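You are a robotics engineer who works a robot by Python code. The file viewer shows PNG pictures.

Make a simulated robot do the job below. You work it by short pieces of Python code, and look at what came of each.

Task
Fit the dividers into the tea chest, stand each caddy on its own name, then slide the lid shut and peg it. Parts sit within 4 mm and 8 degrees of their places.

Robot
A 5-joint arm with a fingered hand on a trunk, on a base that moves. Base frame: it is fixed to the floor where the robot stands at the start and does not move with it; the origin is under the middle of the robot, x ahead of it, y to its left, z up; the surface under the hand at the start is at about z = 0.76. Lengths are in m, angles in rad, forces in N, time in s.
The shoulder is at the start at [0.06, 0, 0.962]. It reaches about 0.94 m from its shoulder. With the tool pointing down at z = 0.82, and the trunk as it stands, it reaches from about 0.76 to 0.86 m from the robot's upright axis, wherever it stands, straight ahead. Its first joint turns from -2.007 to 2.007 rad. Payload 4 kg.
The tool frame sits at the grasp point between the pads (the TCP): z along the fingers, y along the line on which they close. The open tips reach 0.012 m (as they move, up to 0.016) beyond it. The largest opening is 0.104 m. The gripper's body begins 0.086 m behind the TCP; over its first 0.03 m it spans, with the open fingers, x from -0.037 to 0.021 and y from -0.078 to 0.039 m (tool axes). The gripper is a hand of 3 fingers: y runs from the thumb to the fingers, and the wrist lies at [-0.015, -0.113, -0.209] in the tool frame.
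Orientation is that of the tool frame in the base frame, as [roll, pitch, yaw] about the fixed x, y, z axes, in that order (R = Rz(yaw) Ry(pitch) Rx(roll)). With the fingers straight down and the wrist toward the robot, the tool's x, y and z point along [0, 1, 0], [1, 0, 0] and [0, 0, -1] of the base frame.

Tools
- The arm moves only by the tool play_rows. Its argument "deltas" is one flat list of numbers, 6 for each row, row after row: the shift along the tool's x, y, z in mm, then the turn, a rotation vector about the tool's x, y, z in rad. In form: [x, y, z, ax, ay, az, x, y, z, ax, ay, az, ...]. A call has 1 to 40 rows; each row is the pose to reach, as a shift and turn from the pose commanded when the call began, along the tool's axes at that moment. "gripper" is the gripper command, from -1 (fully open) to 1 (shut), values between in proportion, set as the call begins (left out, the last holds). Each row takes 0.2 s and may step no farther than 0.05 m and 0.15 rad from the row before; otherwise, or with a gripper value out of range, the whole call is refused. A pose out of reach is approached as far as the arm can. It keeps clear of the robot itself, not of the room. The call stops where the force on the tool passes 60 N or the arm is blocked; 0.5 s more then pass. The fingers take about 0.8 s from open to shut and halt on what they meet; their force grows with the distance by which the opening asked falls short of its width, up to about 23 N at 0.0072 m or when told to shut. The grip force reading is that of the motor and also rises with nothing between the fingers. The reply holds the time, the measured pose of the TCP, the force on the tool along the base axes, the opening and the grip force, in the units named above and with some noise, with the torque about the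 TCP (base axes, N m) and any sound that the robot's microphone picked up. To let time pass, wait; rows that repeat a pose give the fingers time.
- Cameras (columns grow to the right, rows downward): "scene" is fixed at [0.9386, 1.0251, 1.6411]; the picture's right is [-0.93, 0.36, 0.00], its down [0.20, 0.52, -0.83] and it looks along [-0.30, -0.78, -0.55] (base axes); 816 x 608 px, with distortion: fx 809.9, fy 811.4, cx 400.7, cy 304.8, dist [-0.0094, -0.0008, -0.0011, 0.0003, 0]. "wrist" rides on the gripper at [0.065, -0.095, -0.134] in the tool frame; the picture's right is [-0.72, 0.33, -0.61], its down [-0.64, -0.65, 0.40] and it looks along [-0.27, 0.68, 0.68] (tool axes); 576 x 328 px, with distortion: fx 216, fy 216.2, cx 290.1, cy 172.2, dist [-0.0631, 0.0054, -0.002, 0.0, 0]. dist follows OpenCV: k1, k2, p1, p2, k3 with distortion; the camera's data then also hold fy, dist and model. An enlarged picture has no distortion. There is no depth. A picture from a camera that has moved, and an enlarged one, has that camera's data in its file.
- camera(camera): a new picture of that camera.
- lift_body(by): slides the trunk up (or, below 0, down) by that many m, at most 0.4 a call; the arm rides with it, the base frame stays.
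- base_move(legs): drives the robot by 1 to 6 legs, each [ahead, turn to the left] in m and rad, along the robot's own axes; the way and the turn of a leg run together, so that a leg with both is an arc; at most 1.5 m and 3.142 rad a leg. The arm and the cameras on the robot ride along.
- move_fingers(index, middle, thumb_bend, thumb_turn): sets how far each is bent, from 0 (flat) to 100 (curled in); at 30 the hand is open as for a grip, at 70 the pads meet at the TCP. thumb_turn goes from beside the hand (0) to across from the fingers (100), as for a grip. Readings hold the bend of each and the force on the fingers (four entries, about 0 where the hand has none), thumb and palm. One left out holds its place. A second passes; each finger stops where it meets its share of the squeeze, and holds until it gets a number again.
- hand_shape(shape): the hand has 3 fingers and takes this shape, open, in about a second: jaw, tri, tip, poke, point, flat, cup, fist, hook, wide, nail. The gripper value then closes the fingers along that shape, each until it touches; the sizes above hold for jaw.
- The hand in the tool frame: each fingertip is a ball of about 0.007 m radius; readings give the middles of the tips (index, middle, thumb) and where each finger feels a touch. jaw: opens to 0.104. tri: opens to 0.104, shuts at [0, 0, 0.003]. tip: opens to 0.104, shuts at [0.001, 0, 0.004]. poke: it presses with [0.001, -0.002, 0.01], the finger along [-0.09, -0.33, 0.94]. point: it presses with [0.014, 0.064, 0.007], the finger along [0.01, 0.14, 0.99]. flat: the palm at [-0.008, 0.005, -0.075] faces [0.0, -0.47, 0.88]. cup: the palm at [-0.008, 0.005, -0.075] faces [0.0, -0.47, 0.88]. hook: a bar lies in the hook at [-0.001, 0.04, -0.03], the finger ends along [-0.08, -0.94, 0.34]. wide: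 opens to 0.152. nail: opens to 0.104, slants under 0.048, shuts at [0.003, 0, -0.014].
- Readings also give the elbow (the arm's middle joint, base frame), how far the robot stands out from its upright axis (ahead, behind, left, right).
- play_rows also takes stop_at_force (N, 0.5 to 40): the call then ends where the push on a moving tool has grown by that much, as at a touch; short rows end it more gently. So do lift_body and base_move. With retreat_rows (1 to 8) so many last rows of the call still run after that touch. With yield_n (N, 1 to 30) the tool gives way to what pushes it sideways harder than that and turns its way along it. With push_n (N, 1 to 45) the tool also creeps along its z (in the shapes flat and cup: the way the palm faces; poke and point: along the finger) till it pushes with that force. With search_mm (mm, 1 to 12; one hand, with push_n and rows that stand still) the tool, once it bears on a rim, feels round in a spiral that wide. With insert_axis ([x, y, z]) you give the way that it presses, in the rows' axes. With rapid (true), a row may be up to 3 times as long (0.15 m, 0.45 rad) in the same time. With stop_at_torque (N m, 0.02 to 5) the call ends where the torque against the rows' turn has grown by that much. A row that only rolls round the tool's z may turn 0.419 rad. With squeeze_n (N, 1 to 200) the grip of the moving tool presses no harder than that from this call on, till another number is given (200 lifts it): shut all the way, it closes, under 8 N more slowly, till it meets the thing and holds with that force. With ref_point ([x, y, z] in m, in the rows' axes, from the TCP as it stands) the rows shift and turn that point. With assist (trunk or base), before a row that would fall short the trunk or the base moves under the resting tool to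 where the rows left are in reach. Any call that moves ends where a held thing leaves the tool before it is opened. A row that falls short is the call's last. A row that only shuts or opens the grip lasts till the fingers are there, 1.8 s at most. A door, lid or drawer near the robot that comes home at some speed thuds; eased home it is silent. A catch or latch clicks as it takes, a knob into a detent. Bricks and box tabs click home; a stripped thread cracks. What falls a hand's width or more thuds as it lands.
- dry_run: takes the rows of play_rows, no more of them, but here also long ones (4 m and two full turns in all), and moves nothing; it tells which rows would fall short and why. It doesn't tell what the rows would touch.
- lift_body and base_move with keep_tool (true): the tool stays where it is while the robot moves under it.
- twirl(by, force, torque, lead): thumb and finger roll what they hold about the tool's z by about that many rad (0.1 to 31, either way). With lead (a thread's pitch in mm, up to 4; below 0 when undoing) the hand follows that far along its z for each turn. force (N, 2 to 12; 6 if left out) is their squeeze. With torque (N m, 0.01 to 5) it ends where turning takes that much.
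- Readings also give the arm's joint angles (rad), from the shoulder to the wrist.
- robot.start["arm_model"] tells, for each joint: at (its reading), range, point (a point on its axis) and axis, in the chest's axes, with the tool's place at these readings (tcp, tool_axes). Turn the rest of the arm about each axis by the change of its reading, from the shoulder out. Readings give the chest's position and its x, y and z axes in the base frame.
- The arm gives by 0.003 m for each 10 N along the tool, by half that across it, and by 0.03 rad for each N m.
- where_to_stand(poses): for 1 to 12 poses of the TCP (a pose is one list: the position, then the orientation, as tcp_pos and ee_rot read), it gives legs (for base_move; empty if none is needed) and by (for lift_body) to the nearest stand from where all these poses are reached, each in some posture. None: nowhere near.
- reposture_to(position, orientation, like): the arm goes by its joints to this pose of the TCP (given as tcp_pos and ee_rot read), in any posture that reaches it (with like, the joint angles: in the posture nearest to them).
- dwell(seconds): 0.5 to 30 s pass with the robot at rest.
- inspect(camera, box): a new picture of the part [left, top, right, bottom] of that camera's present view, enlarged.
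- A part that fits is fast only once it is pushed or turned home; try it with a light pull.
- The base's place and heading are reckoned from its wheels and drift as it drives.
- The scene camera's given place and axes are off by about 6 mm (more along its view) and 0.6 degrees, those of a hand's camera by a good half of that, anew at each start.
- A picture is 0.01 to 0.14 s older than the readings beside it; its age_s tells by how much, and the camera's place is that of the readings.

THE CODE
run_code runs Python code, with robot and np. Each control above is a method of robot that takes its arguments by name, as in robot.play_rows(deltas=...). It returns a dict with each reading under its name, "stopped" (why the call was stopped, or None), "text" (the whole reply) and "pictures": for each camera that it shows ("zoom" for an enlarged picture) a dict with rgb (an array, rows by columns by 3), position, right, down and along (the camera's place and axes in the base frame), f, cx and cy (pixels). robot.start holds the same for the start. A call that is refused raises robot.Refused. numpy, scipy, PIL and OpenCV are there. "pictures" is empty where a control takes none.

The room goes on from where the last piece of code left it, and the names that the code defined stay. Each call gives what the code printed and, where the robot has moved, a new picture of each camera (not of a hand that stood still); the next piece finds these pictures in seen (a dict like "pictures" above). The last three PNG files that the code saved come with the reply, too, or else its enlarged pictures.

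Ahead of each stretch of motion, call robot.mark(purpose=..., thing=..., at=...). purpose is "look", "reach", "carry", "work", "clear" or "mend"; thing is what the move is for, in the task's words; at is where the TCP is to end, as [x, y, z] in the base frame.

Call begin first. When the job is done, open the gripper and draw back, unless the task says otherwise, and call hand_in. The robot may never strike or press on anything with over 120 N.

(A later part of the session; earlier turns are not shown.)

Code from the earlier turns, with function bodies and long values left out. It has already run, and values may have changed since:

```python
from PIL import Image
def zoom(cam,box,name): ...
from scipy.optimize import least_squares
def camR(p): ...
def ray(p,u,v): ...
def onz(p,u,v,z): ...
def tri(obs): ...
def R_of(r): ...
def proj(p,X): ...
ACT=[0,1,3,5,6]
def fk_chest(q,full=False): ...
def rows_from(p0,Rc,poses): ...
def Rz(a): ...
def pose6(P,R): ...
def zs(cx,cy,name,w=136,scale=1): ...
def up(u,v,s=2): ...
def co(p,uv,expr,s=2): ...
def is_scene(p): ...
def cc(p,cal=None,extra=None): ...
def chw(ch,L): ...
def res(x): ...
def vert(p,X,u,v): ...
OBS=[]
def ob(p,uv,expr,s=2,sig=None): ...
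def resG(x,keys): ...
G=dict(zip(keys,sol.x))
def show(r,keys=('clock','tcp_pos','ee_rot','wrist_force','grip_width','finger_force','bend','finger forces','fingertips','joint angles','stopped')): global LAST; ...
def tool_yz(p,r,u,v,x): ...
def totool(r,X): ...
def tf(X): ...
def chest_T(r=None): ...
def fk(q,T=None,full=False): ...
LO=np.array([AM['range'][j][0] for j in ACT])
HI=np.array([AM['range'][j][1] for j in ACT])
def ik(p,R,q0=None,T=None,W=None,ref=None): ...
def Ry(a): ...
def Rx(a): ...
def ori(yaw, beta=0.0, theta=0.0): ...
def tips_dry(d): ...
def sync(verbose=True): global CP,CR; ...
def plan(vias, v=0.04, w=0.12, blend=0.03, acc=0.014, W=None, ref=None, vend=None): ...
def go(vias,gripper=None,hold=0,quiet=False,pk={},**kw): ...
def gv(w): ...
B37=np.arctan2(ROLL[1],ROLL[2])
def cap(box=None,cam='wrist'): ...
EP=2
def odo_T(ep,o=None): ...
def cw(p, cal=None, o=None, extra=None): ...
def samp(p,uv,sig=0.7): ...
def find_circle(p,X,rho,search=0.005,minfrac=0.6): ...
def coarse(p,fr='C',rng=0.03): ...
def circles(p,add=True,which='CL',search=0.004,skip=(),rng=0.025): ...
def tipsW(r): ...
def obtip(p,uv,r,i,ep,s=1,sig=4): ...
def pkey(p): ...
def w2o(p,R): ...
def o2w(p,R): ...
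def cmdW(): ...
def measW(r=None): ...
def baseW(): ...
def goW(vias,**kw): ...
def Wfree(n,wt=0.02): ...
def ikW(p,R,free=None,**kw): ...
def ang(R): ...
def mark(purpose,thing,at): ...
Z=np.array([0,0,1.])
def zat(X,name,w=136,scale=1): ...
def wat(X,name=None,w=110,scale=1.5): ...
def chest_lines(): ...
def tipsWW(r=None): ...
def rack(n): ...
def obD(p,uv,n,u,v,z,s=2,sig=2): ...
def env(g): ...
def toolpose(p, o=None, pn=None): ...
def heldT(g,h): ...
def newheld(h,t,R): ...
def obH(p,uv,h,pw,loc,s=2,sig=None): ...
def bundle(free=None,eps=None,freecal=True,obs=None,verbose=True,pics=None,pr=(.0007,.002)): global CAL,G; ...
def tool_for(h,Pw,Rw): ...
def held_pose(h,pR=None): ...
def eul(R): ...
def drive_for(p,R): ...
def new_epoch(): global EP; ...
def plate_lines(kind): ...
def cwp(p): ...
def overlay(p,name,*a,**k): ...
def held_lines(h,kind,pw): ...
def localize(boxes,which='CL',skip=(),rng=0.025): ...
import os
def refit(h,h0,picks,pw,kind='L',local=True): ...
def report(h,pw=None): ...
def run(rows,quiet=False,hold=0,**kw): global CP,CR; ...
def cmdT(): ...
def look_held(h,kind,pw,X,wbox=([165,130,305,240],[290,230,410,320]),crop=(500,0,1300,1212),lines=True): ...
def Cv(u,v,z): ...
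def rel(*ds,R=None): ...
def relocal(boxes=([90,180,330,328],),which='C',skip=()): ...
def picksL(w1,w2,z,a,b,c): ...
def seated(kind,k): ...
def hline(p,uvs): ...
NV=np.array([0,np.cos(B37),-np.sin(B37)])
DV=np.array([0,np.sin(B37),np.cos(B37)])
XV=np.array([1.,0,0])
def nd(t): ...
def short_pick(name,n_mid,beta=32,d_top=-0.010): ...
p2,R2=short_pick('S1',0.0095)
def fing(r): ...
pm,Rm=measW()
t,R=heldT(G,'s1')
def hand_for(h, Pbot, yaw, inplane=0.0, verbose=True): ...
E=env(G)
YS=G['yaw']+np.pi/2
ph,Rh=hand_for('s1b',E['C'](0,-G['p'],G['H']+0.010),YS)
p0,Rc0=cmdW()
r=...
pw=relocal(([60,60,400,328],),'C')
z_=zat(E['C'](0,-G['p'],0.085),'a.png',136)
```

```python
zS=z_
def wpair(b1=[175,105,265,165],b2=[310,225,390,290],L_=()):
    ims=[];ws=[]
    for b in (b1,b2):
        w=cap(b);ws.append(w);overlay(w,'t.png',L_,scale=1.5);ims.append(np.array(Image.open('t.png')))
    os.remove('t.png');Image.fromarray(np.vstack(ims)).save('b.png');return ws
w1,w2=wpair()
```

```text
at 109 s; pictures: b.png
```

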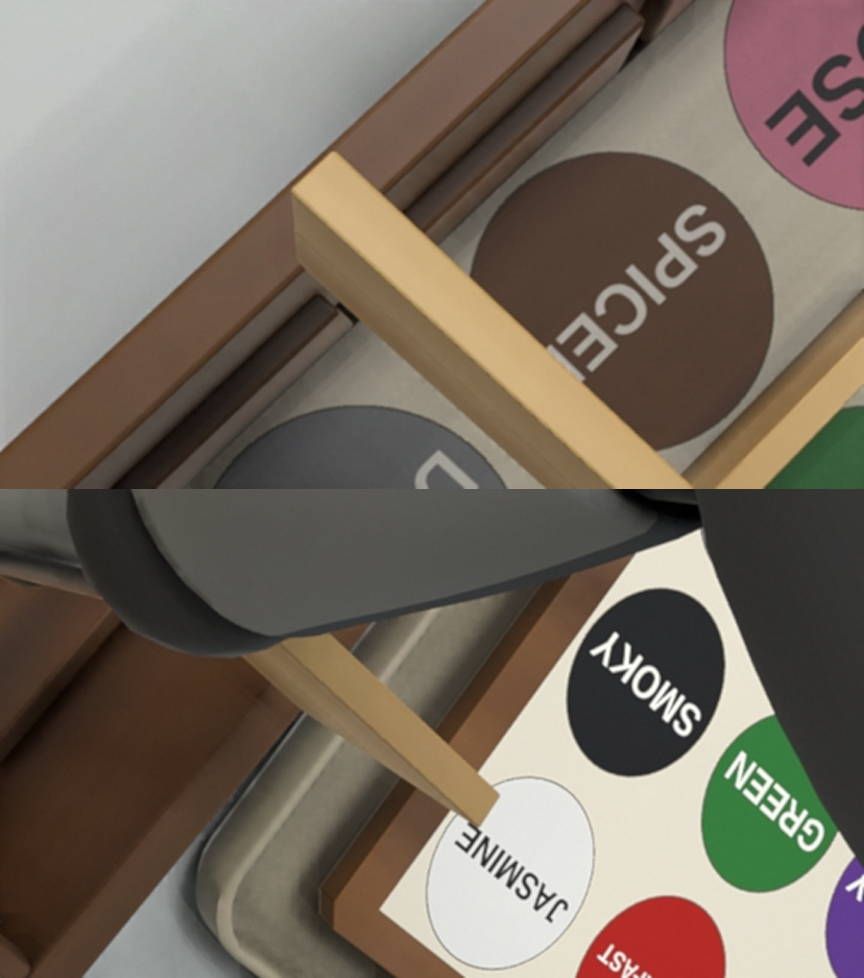

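```python
def picksS(w1,w2,z,a,b,c,sg=1,sw_=1.5,sz=1.5):
    la=['-td/2,lenS/2,0','td/2,lenS/2,0','-td/2,lenS/2-ch/2,-dh+ch/2'];lb=['-td/2,-lenS/2,0','td/2,-lenS/2,0','-td/2,-lenS/2+ch/2,-dh+ch/2']
    # scene: the face toward the camera; left top, left seam, right top, right seam, left bottom, right bottom, far left top, far right top
    lc=[f'{sg}*td/2,{-sg}*lenS/2,0',f'{sg}*td/2,{-sg}*lenS/2,hm-dh',f'{sg}*td/2,{sg}*lenS/2,0',f'{sg}*td/2,{sg}*lenS/2,hm-dh',f'{sg}*td/2,{-sg}*(lenS/2-ch),-dh',f'{sg}*td/2,{sg}*(lenS/2-ch),-dh',f'{-sg}*td/2,{-sg}*lenS/2,0',f'{-sg}*td/2,{sg}*lenS/2,0']
    return [(p,(uv[0]*2/k,uv[1]*2/k),l) for p,uvs,ls,k in ((w1,a,la,sw_),(w2,b,lb,sw_),(z,c,lc,sz)) for uv,l in zip(uvs,ls) if uv]
def refit(h,h0,picks,pw):
    t,R=heldT(G,h0) if isinstance(h0,str) else h0;newheld(h,t,R);n=len(OBS)
    for p,uv,loc in picks: obH(p,uv,h,pw,loc,sig=1.0)
    k=pkey(pw);mine=[o for o in OBS[:n] if not is_scene(o[0]) and pkey(o[0])==k and 'Hd' not in o[3]]+OBS[n:]
    bundle(free=[h+c for c in 'xyzabc'],eps=[],freecal=False,obs=mine,pics=[k],verbose=[],pr=(.001,.003))
    t,R=heldT(G,h);print('in hand',nd(t),eul(np.array([NV,XV,-DV])@R))
def reportS(h,pw=None,sg=1):
    P,R=held_pose(h,toolpose(pw) if pw else None);Rc=Rz(G['yaw']);O=env(G)['C'](0,0,0)
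    for y in (-1,1): print('  lower corner',np.round(Rc.T@(P+R@np.array([0,y*G['lenS']/2,-G['dh']])-O)*1000,1),end='')
    print(' yaw,inplane,lean',eul(Rz(-G['yaw']-sg*np.pi/2)@R))
refit('s1c','s1b',picksS(w1,w2,zS,[(293,189),(333,151),(297,260)],[(479,339),(500,306)],[(127,340),(131,432),(1107,195),(1102,281),(141,517),(1085,368),(120,324),(1100,179)]),pw)
reportS('s1c',pw);reportS('s1c');print(G['A']+G['t'],G['p'],cmdW()[0],toolpose(pw)[0])
```

```text
in hand [ 1.5 10.8 -8.8] [-2.786   1.1369  4.9149]
  lower corner [ 85.4 -54.6  92.4]  lower corner [-85.7 -56.5  91.6] yaw,inplane,lean [ 0.6481 -0.2605  4.6685]
  lower corner [ 84.5 -55.1  92.1]  lower corner [-86.5 -57.1  92.1] yaw,inplane,lean [ 0.6564 -0.0073  4.8507]
0.08650969824333153 0.05683376316822397 [0.5766 0.093  0.8935] [0.577  0.0931 0.8944]
at 109 s; pictures: none, as the robot has not moved
```

```python
def nudge(h,du=0,dv=0,dz=0,dyaw=0,dtilt=0):
    # move the held plate's lower edge by this much in the chest's axes (mm, degrees), from the commanded pose
    P,R=held_pose(h,cmdW());Pb=P+R@np.array([0,0,-G['dh']]);e=np.radians(eul(R))
    return hand_for(h,Pb+Cv(du,dv,dz)/1000,e[0]+np.radians(dyaw),e[1]+np.radians(dtilt),False)
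a=nudge('s1c',0.2,-1.4,-6,-0.65,0.2)
mark('work','short divider',a[0]-0.07*Z)
r=goW([a,(a[0]-0.022*Z,a[1])],pk=dict(v=0.008,acc=0.004,blend=0.003))
z_=zat(E['C'](0,-G['p'],0.06),'a.png',136);pw=relocal(([60,60,400,328],),'C');overlay(z_,'a.png',[held_lines('s1c','S',pw)],scale=1.3);reportS('s1c',pw);fing(r)
```

```text
clock: 110.3; wrist_force: [-0.4, 0.1, -0.7]; grip_width: 0.0035; finger_force: 4.5; stopped: None
   at [0.5767 0.0919 0.865 ] [84.8915 36.8751 -1.1459]
8 circles
  lower corner [ 85.7 -57.5  63.1]  lower corner [-85.3 -57.6  63.4] yaw,inplane,lean [0.0483 0.0921 4.6948]
bend [73.0, 93.0, 79.0, 100.0] forces [4.6, 0.0, 0.0, 0.0, 4.6, 0.0] tips [[3.2, 20.2, -1.3], [-8.4, 25.1, -40.2], [5.6, 0.5, -0.1]] wrist [-0.4, 0.1, -0.7] touch [[4.5, 12.2, 1.7], None, [5.1, 6.6, 0.9]]
at 110 s; pictures: scene, wrist, a.png
```

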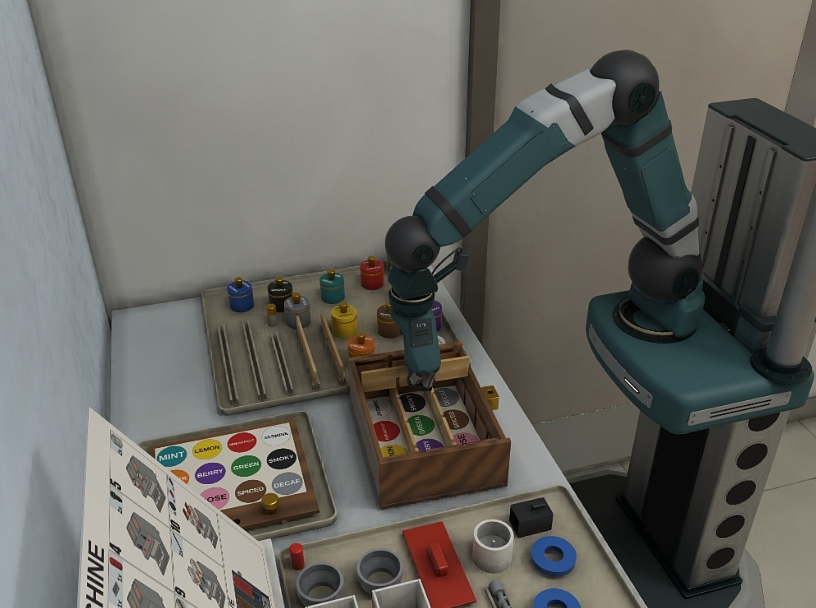

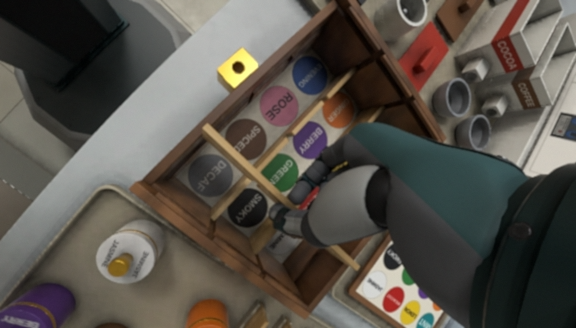

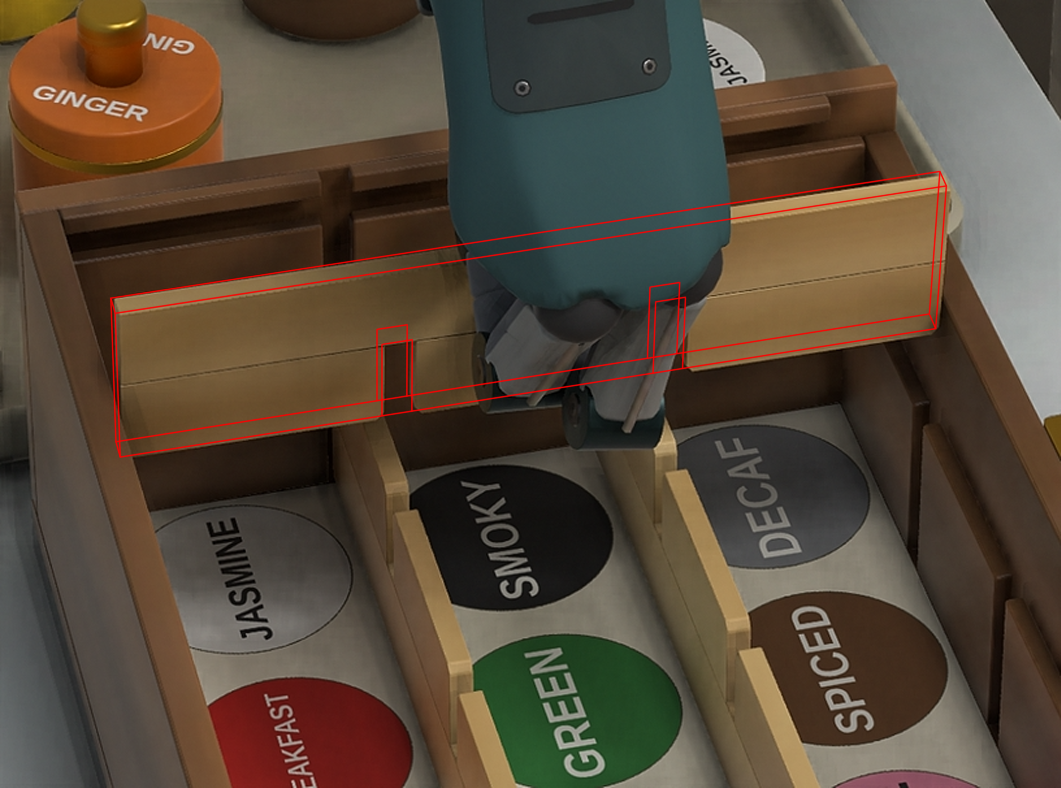

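```python
r=goW(rel(Cv(0,0.0003,-0.018),Cv(0,0.0003,-0.034)),pk=dict(v=0.005,acc=0.004,blend=0.002),stop_at_force=1.5)
z_=zat(E['C'](0,-G['p'],0.05),'a.png',136);pw=relocal(([60,60,400,328],),'C');overlay(z_,'a.png',[held_lines('s1c','S',pw)],scale=1.3);reportS('s1c',pw);fing(r)
```

```text
clock: 112.3; wrist_force: [0.8, 0.1, -0.4]; grip_width: 0.0035; finger_force: 4.4; stopped: None
   at [0.5769 0.0924 0.8301] [84.8915 36.8751 -1.1459]
9 circles
  lower corner [ 86.  -56.5  28.7]  lower corner [-85.1 -57.1  28.9] yaw,inplane,lean [0.2169 0.071  4.711 ]
bend [73.0, 93.0, 79.0, 100.0] forces [4.7, 0.0, 0.0, 0.0, 4.6, 0.0] tips [[3.2, 20.2, -1.3], [-8.4, 25.1, -40.2], [5.6, 0.5, -0.1]] wrist [0.8, 0.1, -0.4] touch [[4.8, 12.4, 1.6], None, [5.0, 6.6, 0.9]]
at 112 s; pictures: scene, wrist, a.png
```

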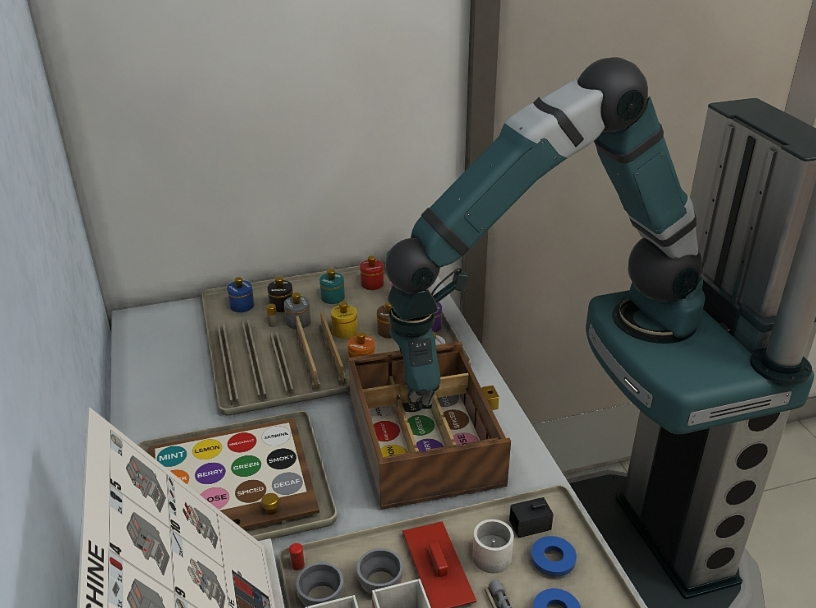

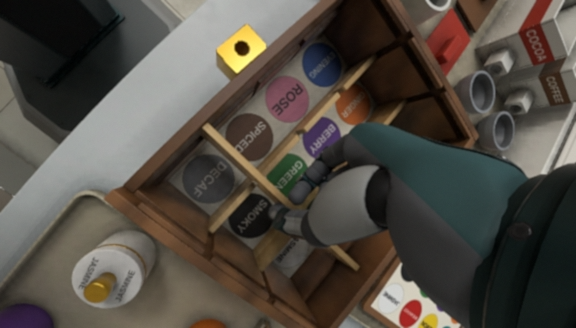

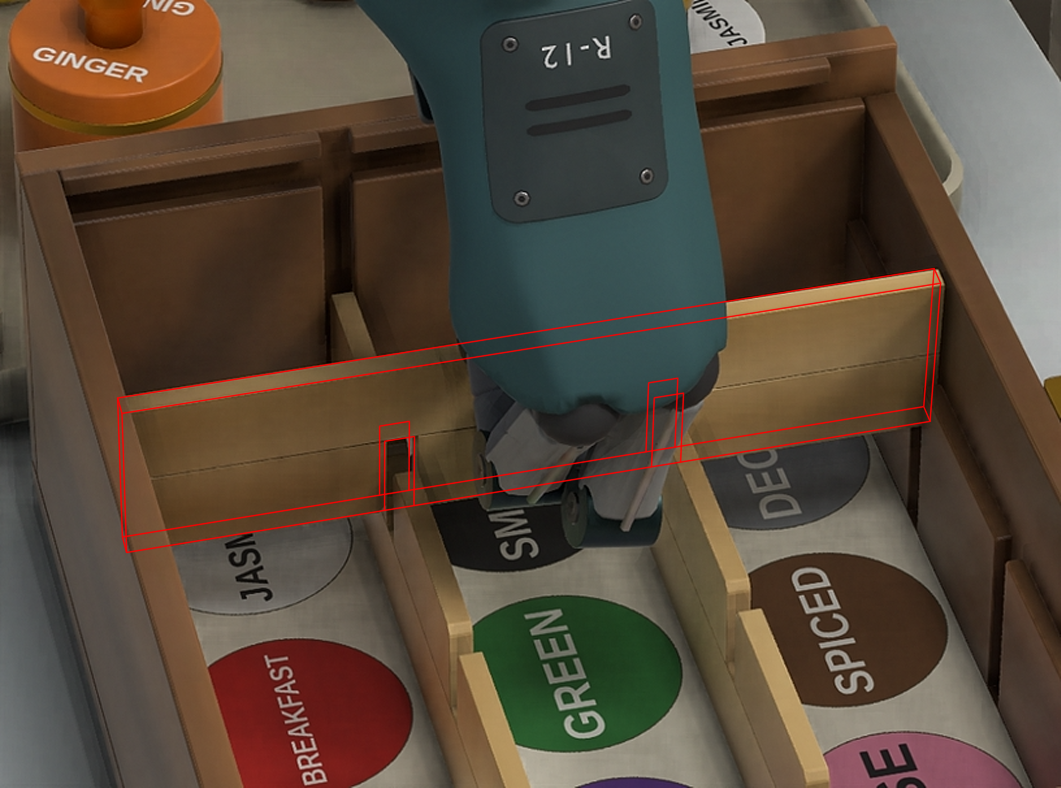

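```python
r=goW(rel(Cv(-0.0004,-0.002,-0.031)),pk=dict(v=0.005,acc=0.004,vend=0.002),stop_at_force=2.5)
z_=zat(E['C'](0,-G['p'],0.04),'a.png',136);pw=cap([60,60,400,328]);overlay(z_,'a.png',[seated('S',-1)],scale=1.3);reportS('s1c');fing(r)
```

```text
clock: 114.6; wrist_force: [0.2, 0.5, 0.6]; grip_width: 0.0035; finger_force: 5.5; stopped: stopped in row 8: the force on the tool changed by as much as was asked; the commanded pose now lies on the row's line, as far along as the tool got
   at [0.5759 0.0895 0.8027] [84.8915 36.8751 -1.1459]
    ["stopped in row 8: the force on the tool changed by as much as was asked; the commanded pose now lies on the row's line, as far along as the tool got"]
cmd [0.5842 0.0913 0.8024] [-2.4979  0.0195  3.0629] meas [0.5837, 0.0909, 0.8027] [-2.498, 0.02, 3.06]
  lower corner [ 84.7 -59.2   0.3]  lower corner [-86.4 -59.5   0.3] yaw,inplane,lean [ 0.0857 -0.0017  4.7363]
bend [73.0, 93.0, 79.0, 100.0] forces [6.3, 0.0, 0.1, 0.0, 5.6, 0.0] tips [[2.5, 19.5, -2.0], [-8.4, 25.1, -40.2], [5.6, 0.5, -0.1]] wrist [0.2, 0.5, 0.6] touch [[6.4, 11.6, 1.4], None, [5.9, 7.5, -2.5]]
at 115 s; pictures: scene, wrist, a.png
```

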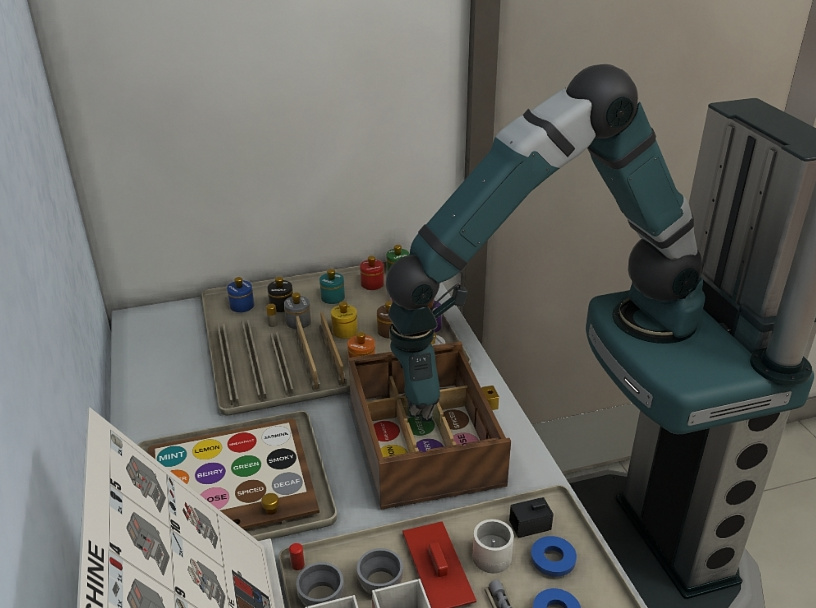

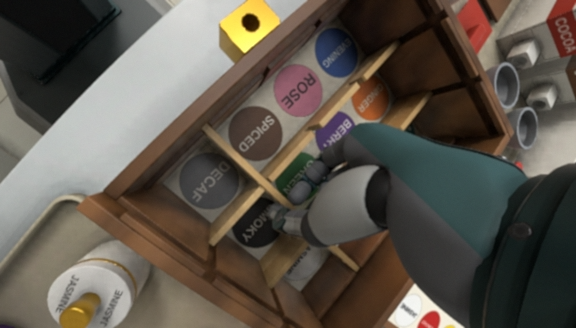

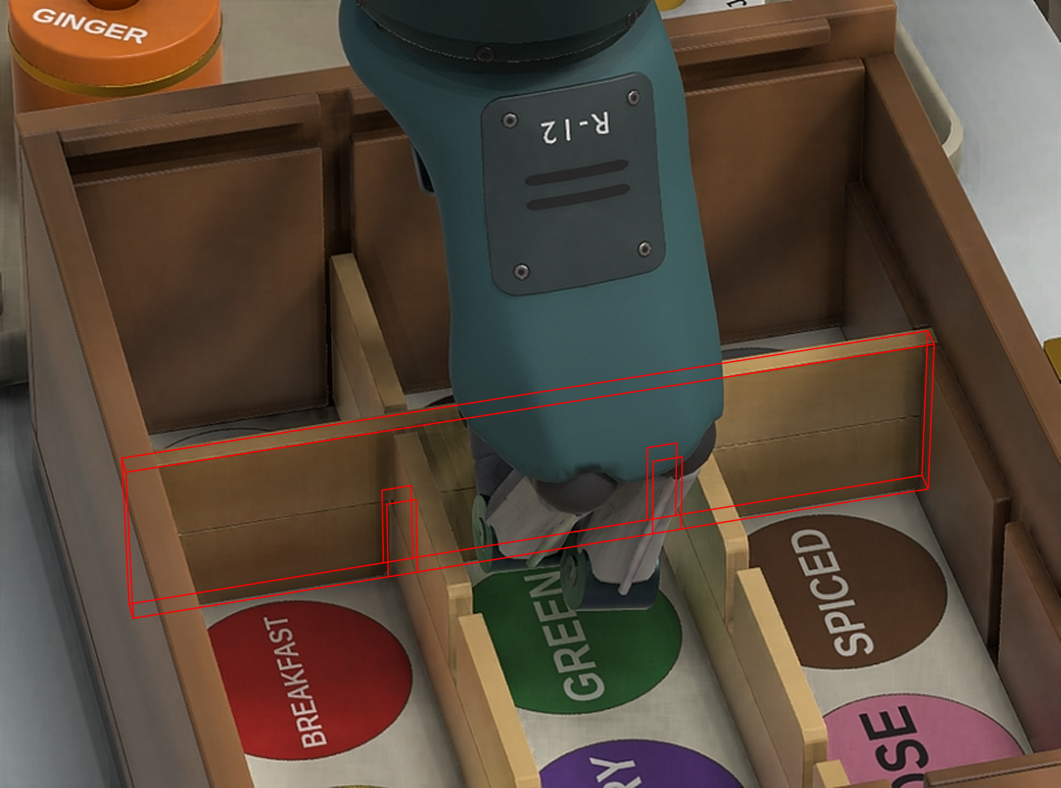

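```python
def release_short(sg=1):
    mark('clear','short divider',cmdW()[0]+0.08*Z)
    r=robot.move_fingers(thumb_bend=64);show(r,('clock',));fing(r)
def fetch_short(name,sg=1):
    p1,R1=short_pick(name,0.0035);p0,Rc0=cmdW();mark('reach','short divider',p1)
    r=goW([(p0+Cv(0,sg*0.004,0.004),Rc0),(p0+Cv(0,sg*0.004,0.085),Rc0),(p1+0.09*Z,R1),(p1,R1)],pk=dict(blend=0.018,vend=0.005));fing(r)
    return r
release_short();fetch_short('S2')
z_=zat(measW()[0]+0.01*Z,'a.png',100,1.0);overlay(z_,'a.png',[rack('S2')],tipsWW(),1.0);z2_=zat(E['C'](0,-G['p'],0.04),'b.png',136);overlay(z2_,'b.png',[seated('S',-1)],scale=1)
```

```text
clock: 115.5
bend [73.0, 93.0, 46.0, 100.0] forces [0.2, 0.0, 0.1, 0.0, 0.1, 0.0] tips [[2.5, 19.5, -2.0], [-8.4, 25.1, -40.2], [2.7, -18.1, -7.6]] wrist [-0.6, 0.0, -0.2] touch []
clock: 120.3; wrist_force: [0.5, 0.0, -0.4]; grip_width: 0.0195; finger_force: 0.0; stopped: None
   at [ 0.6962 -0.1143  0.7948] [-4.7764 32.2915 -1.6616]
bend [73.0, 93.0, 65.0, 100.0] forces [0.0, 0.0, 0.0, 0.0, 0.0, 0.1] tips [[2.5, 19.5, -2.0], [-8.4, 25.1, -40.2], [-0.2, -14.4, -7.3]] wrist [0.5, 0.0, -0.4] touch []
at 120 s; pictures: scene, wrist, a.png, b.png
```

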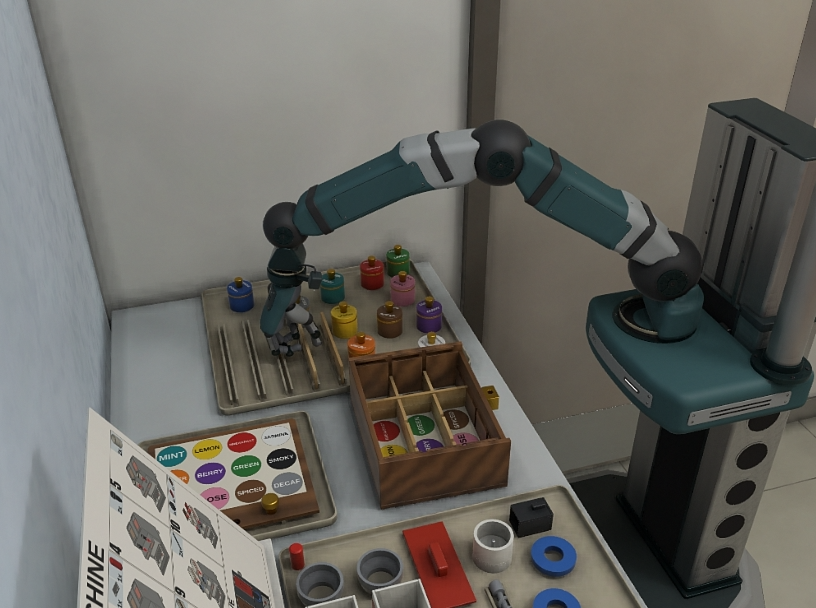

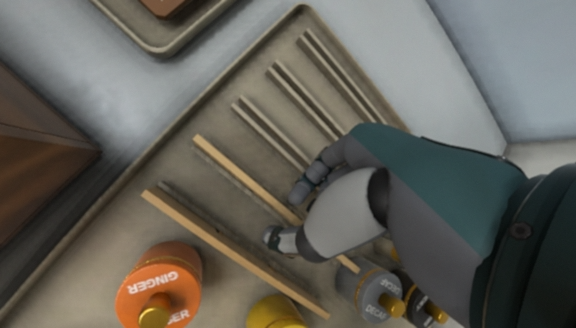

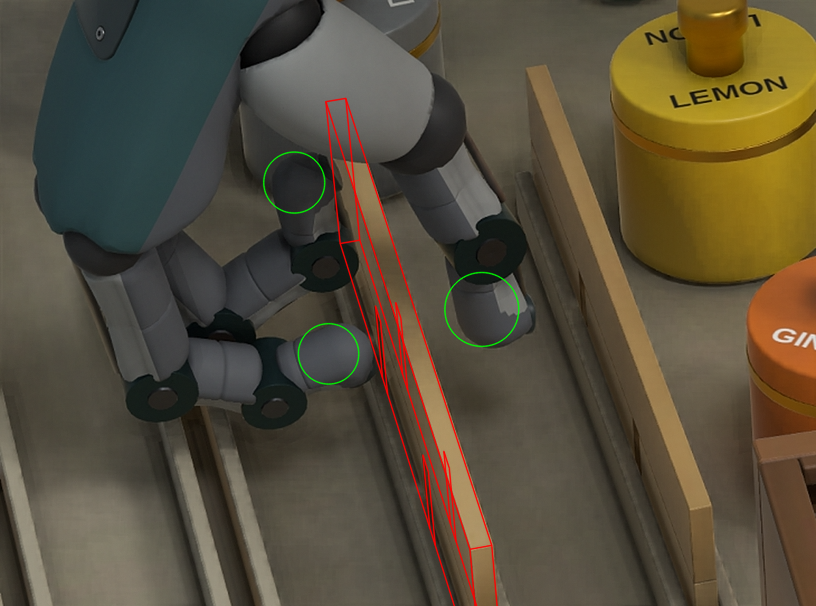

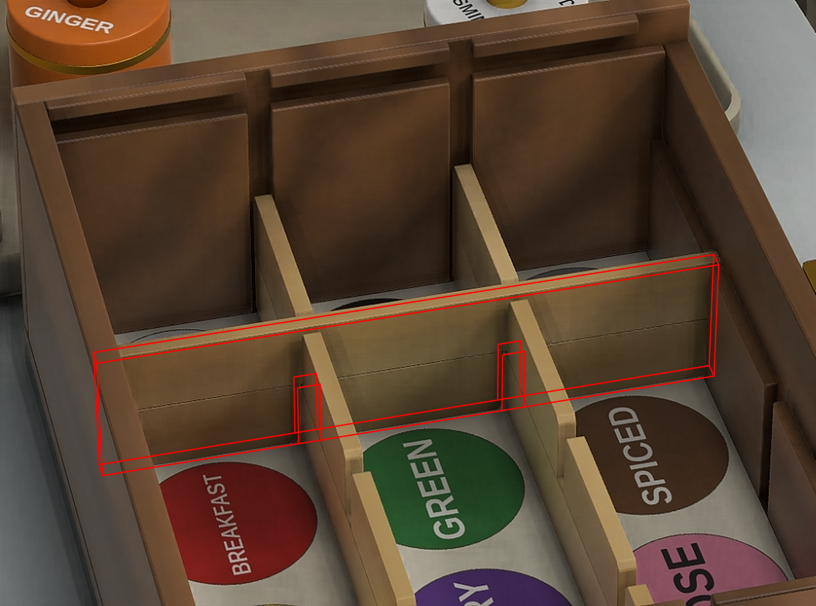

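```python
def grip_short(name):
    p2,R2=short_pick(name,0.009)
    goW([(p2,R2)],pk=dict(acc=0.005),quiet=True)
    r=robot.move_fingers(thumb_bend=80);show(r,('clock',));fing(r)
    if r['finger forces'][4]<3: r=robot.dwell(seconds=0.5);show(r,('clock',));fing(r)
    return r
r=grip_short('S2')
if r['finger forces'][4]>2.5:
    ph,Rh=hand_for('s1c',E['C'](0,0,G['H']+0.010),YS);mark('carry','short divider',ph);p0,Rc0=cmdW()
    r=goW([(p0+0.055*Z,Rc0),(p0+np.array([-0.02,0.01,0.11]),ori(G['dyaw'],B37)),(ph+0.012*Z,Rh),(ph,Rh)],pk=dict(v=0.03,w=0.11,acc=0.007,blend=0.02));fing(r)
    pw=relocal(([60,60,400,328],),'C');zS=zat(E['C'](0,0,0.085),'a.png',136);overlay(zS,'a.png',[held_lines('s1c','S',pw)],scale=1.5);w1,w2=wpair()
```

```text
clock: 121.1; stopped: None
clock: 122.2
bend [72.0, 93.0, 83.0, 100.0] forces [7.6, 0.0, 0.0, 0.1, 11.1, 0.1] tips [[1.6, 21.8, -0.2], [-8.4, 25.1, -40.2], [1.4, 3.6, 1.9]] wrist [-3.5, 1.2, 4.2] touch [[-2.0, 13.6, 2.5], None, [2.2, 8.7, 3.4]]
hand [0.585  0.1481 0.8939] [84.8031 36.7411 -1.1507] q [-0.2282  0.2963  0.      1.806   0.      1.0193 -1.3392] plate yaw,inplane,lean [-0.      0.      4.6022]
clock: 127.0; wrist_force: [0.4, -0.4, -1.0]; grip_width: 0.0025; finger_force: 8.9; stopped: None
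   at [0.5837 0.1485 0.8938] [84.8342 36.7033 -1.2032]
bend [71.0, 93.0, 84.0, 100.0] forces [8.8, 0.1, 0.0, 0.1, 8.8, 0.0] tips [[2.5, 22.4, 2.4], [-8.9, 25.9, -38.8], [1.5, 5.4, 2.5]] wrist [0.4, -0.4, -1.0] touch [[2.5, 15.1, 5.4], None, [2.0, 10.5, 3.4]]
9 circles
at 127 s; pictures: scene, wrist, a.png, b.png
```

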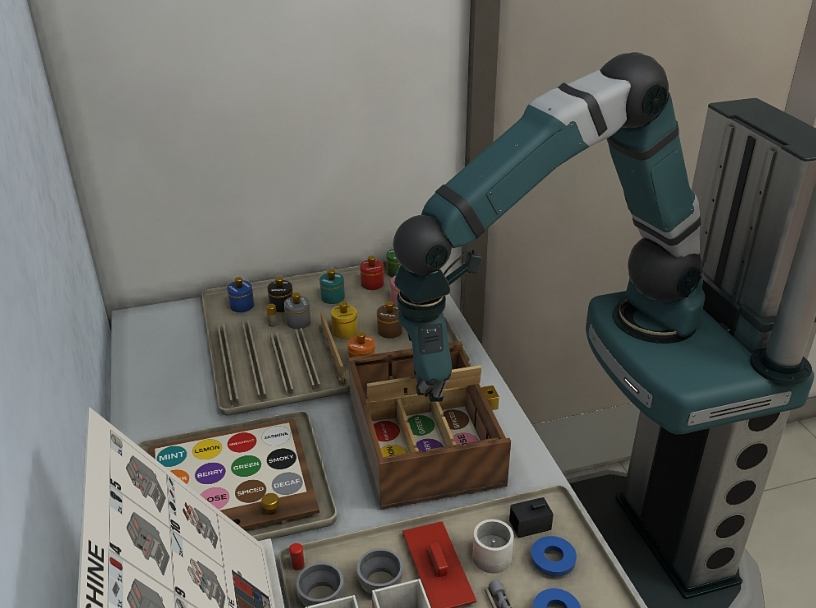

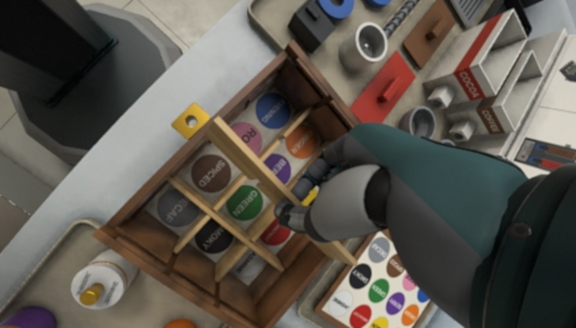

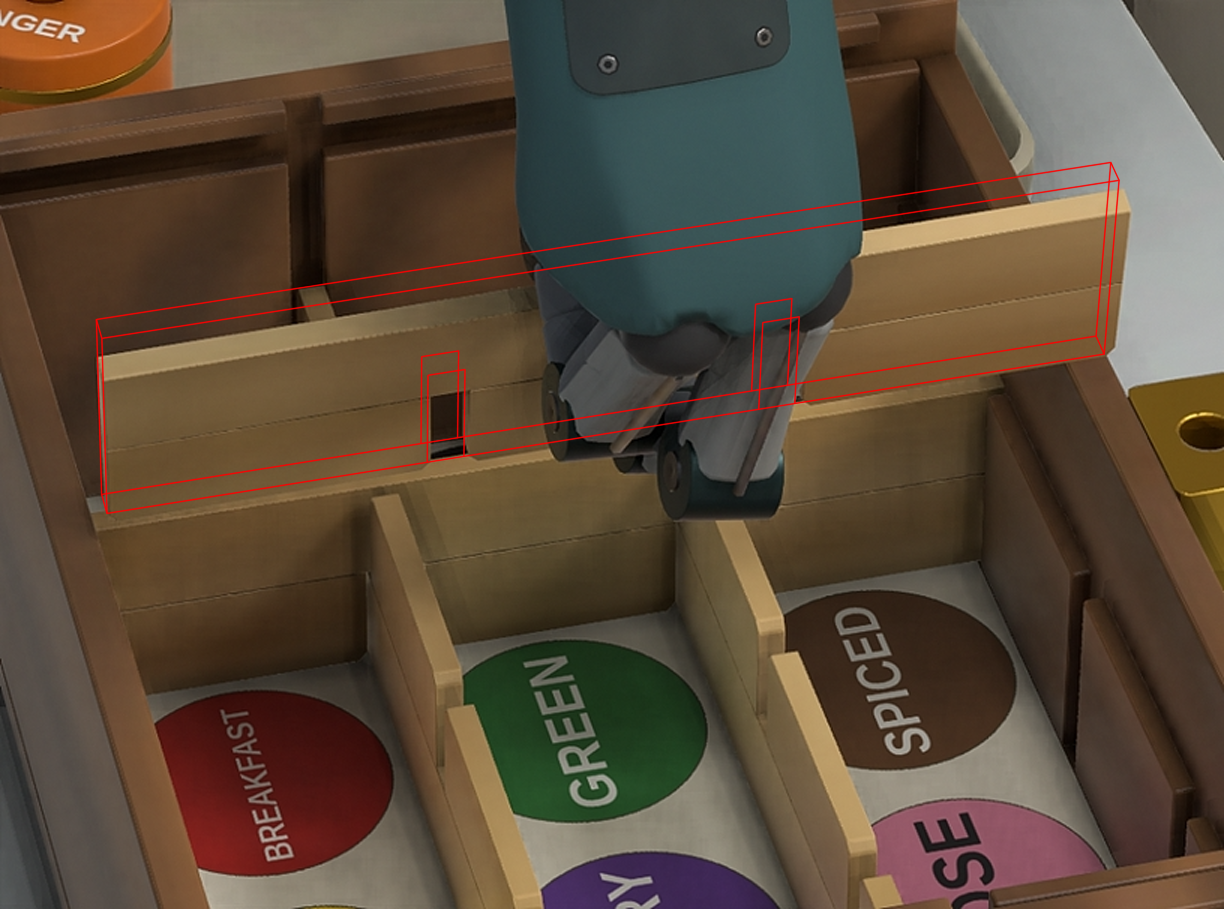

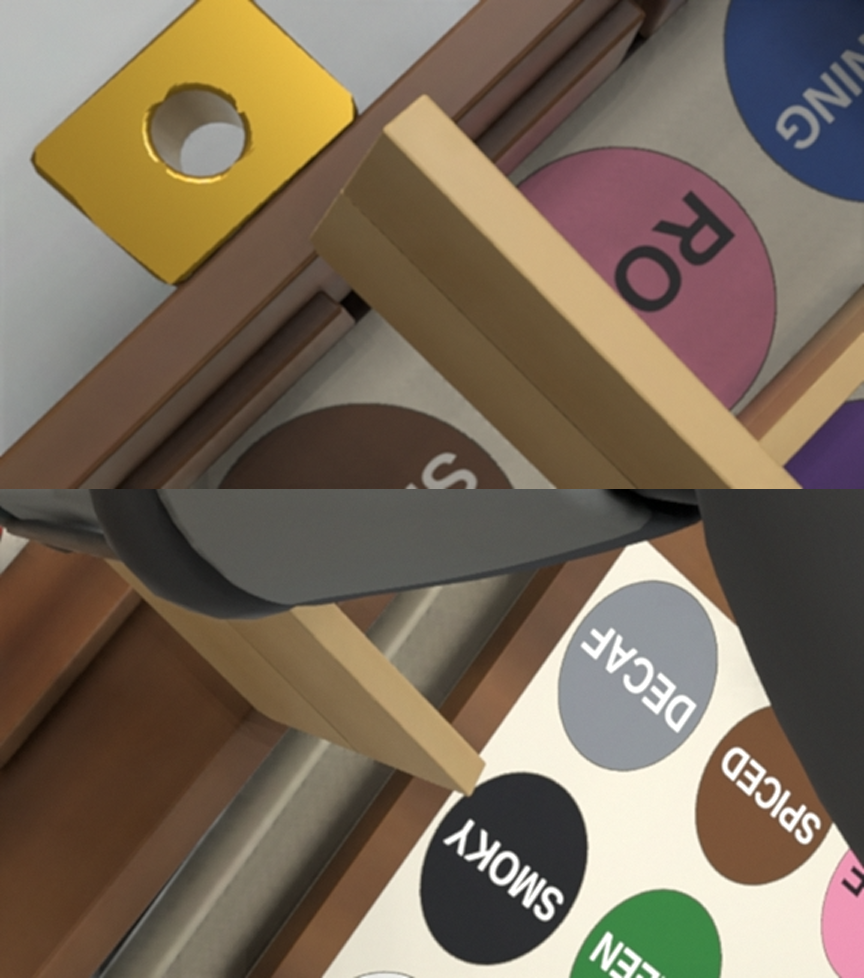

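```python
r=robot.move_fingers(thumb_bend=76);show(r,('clock',));fing(r)
pw=relocal(([60,60,400,328],),'C');zS=zat(E['C'](0,0,0.085),'a.png',136);overlay(zS,'a.png',[held_lines('s1c','S',pw)],scale=1.5);w1,w2=wpair()
```

```text
clock: 128.3
bend [71.0, 93.0, 77.0, 100.0] forces [0.1, 0.0, 0.0, 0.1, 0.1, 0.0] tips [[2.5, 22.4, 2.4], [-8.9, 25.7, -40.0], [3.2, 3.2, 1.1]] wrist [-1.0, -0.5, -0.5] touch []
8 circles
at 128 s; pictures: scene, wrist, a.png, b.png
```

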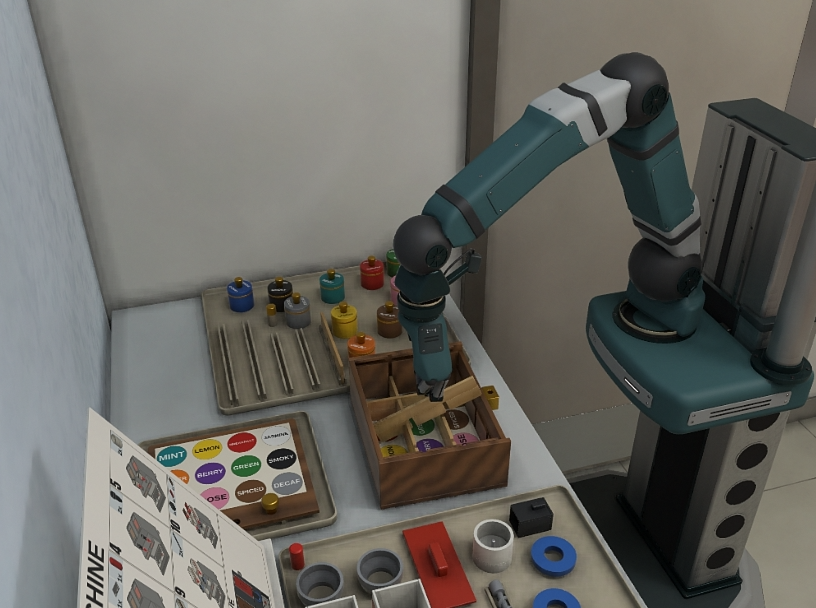

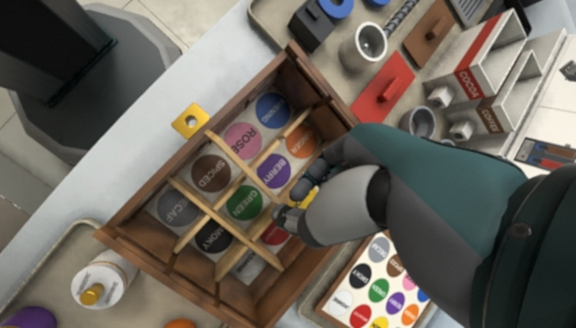

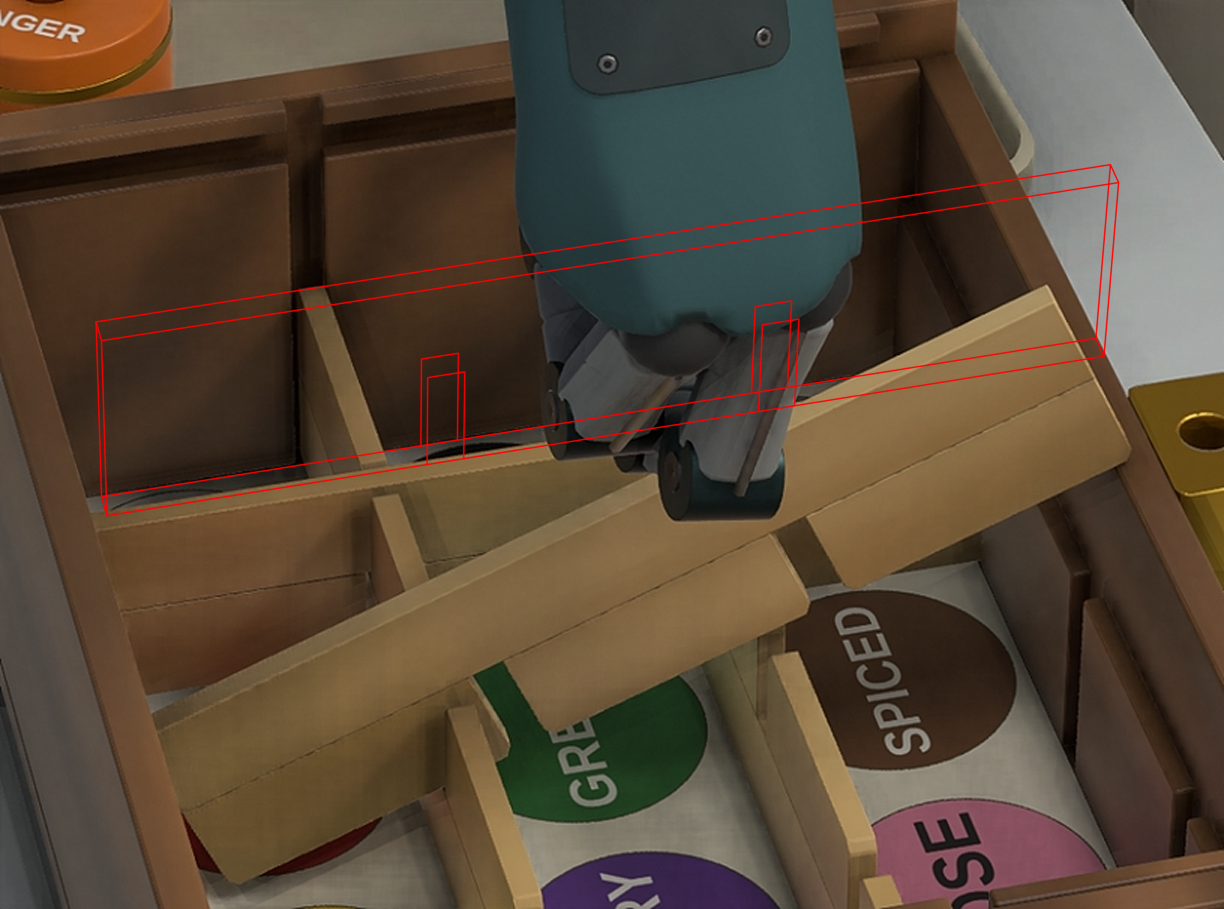

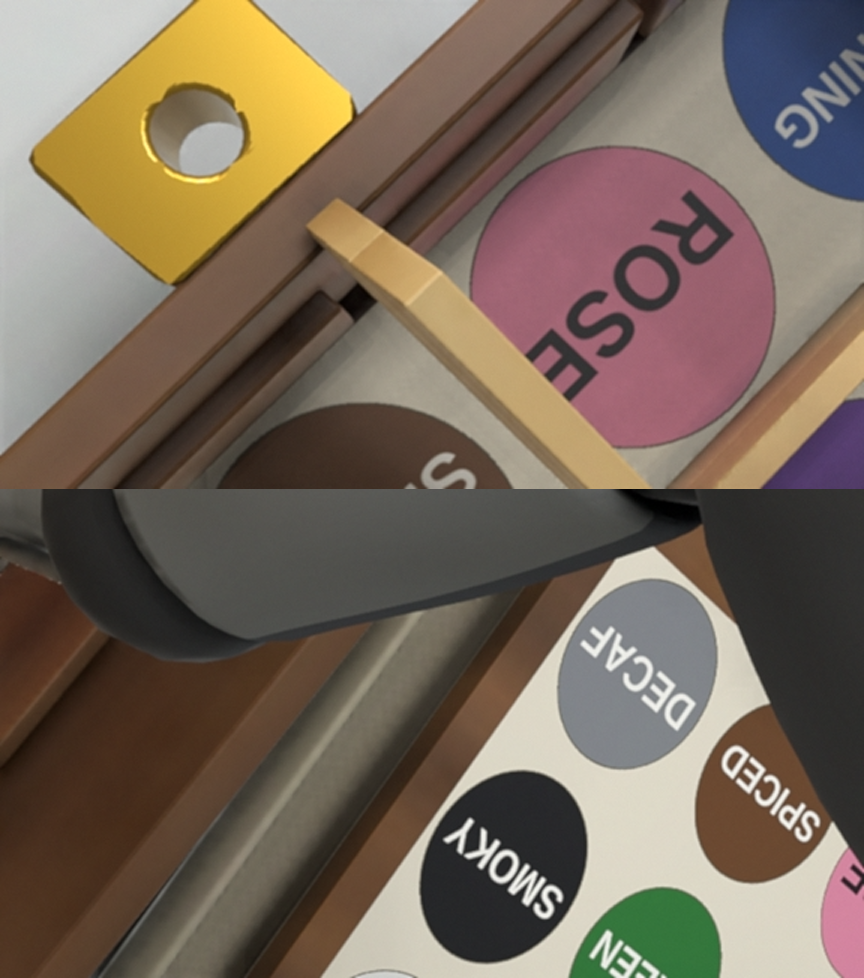

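```python
pk=picksS(w1,w2,zS,[(408,309),(444,273),(306,226)],[],[None,None,(1052,305),(1094,380),(237,883),(1125,458),None,(1046,285)])
pk+=[(zS,(u*2/1.5,v*2/1.5),l) for (u,v),l in [((773,533),'td/2,p/2-sw/2,hm-dh'),((806,518),'td/2,p/2+sw/2,hm-dh'),((472,677),'td/2,-p/2-sw/2,hm-dh'),((505,660),'td/2,-p/2+sw/2,hm-dh')]]
t,R=heldT(G,'s1c');refit('f1',(t+0.03*DV,R@Rx(np.radians(19))),pk,pw);reportS('f1',pw)
Pf,Rf=held_pose('f1',toolpose(pw));print(Rz(-G['yaw'])@(Pf-E['C'](0,0,0)))
overlay(zS,'a.png',[held_lines('f1','S',pw)],scale=1.0);overlay(pw,'b.png',[held_lines('f1','S',pw)],scale=2)
```

```text
in hand [-1.1  7.2 49.1] [-5.3863 25.4023  1.1906]
  lower corner [66.  -3.5  2.5]  lower corner [-90.    3.4  72.2] yaw,inplane,lean [-2.5009 24.0708  0.8758]
[ 0.004  -0.0002  0.0732]
at 128 s; pictures: a.png, b.png
```

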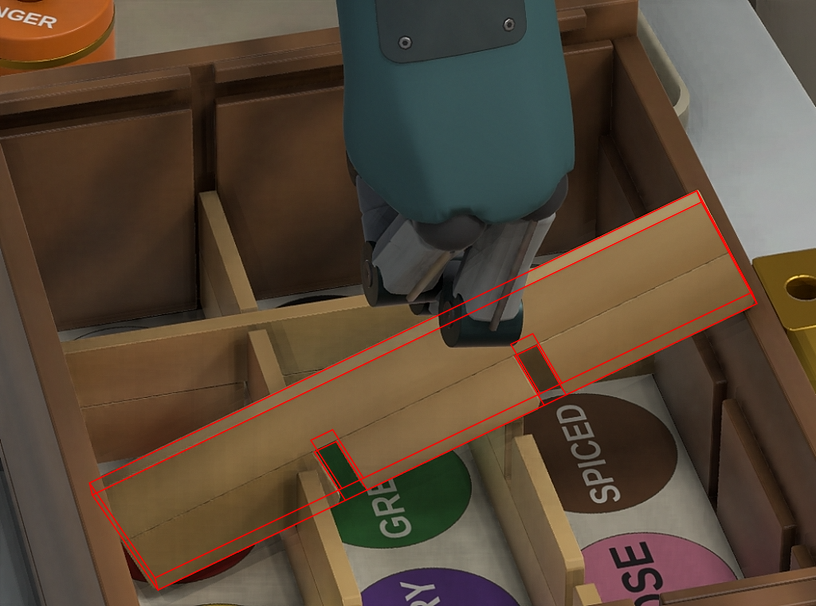

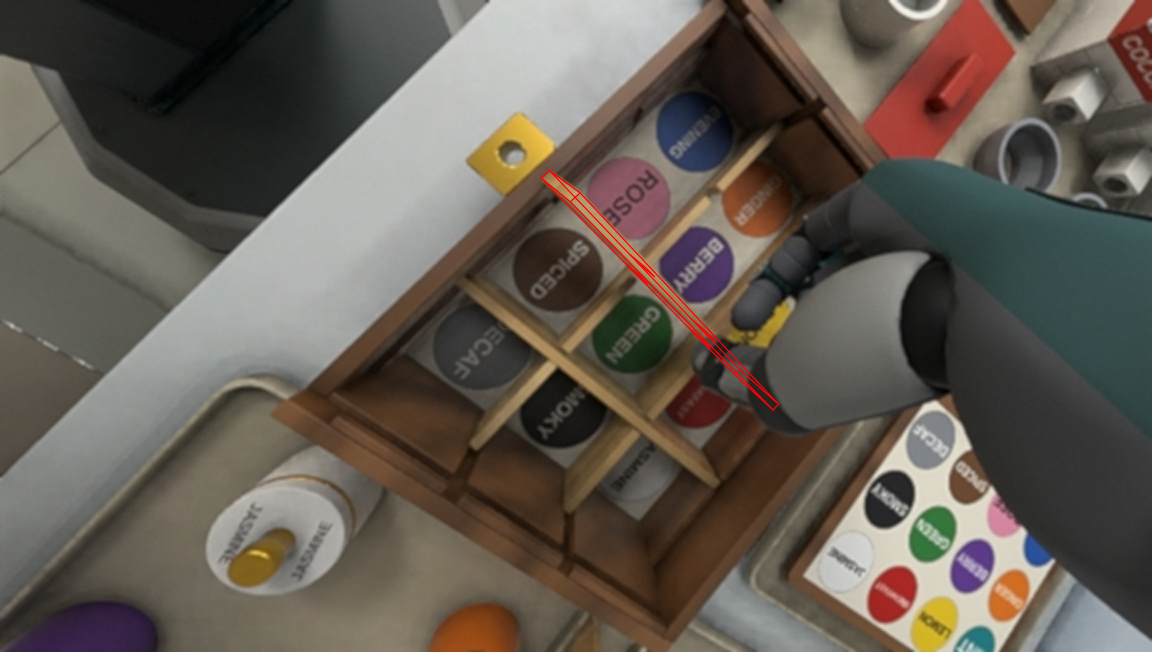

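```python
def pinch_pose(P,R,n_mid,d_top=-0.010,x=0.002):
    ref=x*XV+n_mid*NV+d_top*DV;Rt=R@np.array([NV,XV,-DV])
    # keep the plate's long direction exactly, leave the lean free
    q0=np.array(LAST['joint angles']);q,p,Rr=ikW(P-Rt@ref,Rt,free=R[:,1],ref=ref,q0=q0);print(q,eul(R.T@Rr@np.array([NV,XV,-DV]).T));return p,Rr
Rf_=Rf@Ry(0)
p1,R1=pinch_pose(Pf,Rf,0.0028);print(p1,ang(R1))
```

```text
[-0.2332  0.6925  0.      1.4498  0.      1.4403 -1.2715] [ 0.     -0.0009  7.0467]
[0.585  0.1514 0.8358] [79.522  44.9207 24.07  ]
at 128 s; pictures: none, as the robot has not moved
```

```python
Rf10=Rf@Rx(np.radians(-14))
p1,R1=pinch_pose(Pf,Rf10,0.0028,-0.0105);print(p1,ang(R1))
mark('mend','short divider',p1)
r=goW([(p1+0.035*Z,R1)],gripper=gv(0.008),squeeze_n=9,quiet=True,hold=1,pk=dict(acc=0.008));fing(r)
r=robot.move_fingers(thumb_bend=62,thumb_turn=99.5);show(r,('clock',));fing(r)
z_=zat(p1,'a.png',136)
r=goW([(p1,R1)],pk=dict(v=0.008,acc=0.005),stop_at_force=2);fing(r)
pw=cap([200,130,380,290]);overlay(pw,'b.png',[plate_lines('S')@Rf.T+Pf],scale=1.5);z_=zat(p1,'a.png',136);overlay(z_,'a.png',[plate_lines('S')@Rf.T+Pf],tipsWW(),scale=1)
```

```text
[-0.232   0.5207  0.      1.6695  0.      1.1367 -1.252 ] [ 0.     -0.0003  2.5476]
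[0.5873 0.1517 0.8348] [79.7371 40.358  10.072 ]
clock: 130.2; stopped: None
bend [74.0, 93.0, 50.0, 100.0] forces [0.0, 0.0, 0.1, 0.0, 0.0, 0.0] tips [[3.1, 16.7, -4.8], [-9.1, 25.9, -40.5], [3.0, -0.2, -19.4]] wrist [0.1, -0.5, 0.1] touch []
clock: 131.5
bend [74.0, 93.0, 61.0, 100.0] forces [0.0, 0.0, 0.0, 0.0, 0.1, 0.0] tips [[3.0, 17.8, -4.1], [-9.1, 25.9, -40.5], [7.1, -5.7, -8.8]] wrist [0.5, 0.1, -1.4] touch []
clock: 133.4; wrist_force: [-0.1, 0.2, -0.4]; grip_width: 0.0155; finger_force: 0.0; stopped: None
   at [0.5877 0.1514 0.8336] [79.9068 40.3129  9.9695]
bend [74.0, 93.0, 52.0, 100.0] forces [0.0, 0.0, 0.1, 0.0, 0.0, 0.0] tips [[3.0, 17.8, -4.1], [-9.1, 25.9, -40.5], [5.6, -12.8, -8.6]] wrist [-0.1, 0.2, -0.4] touch []
at 133 s; pictures: scene, wrist, b.png, a.png
```

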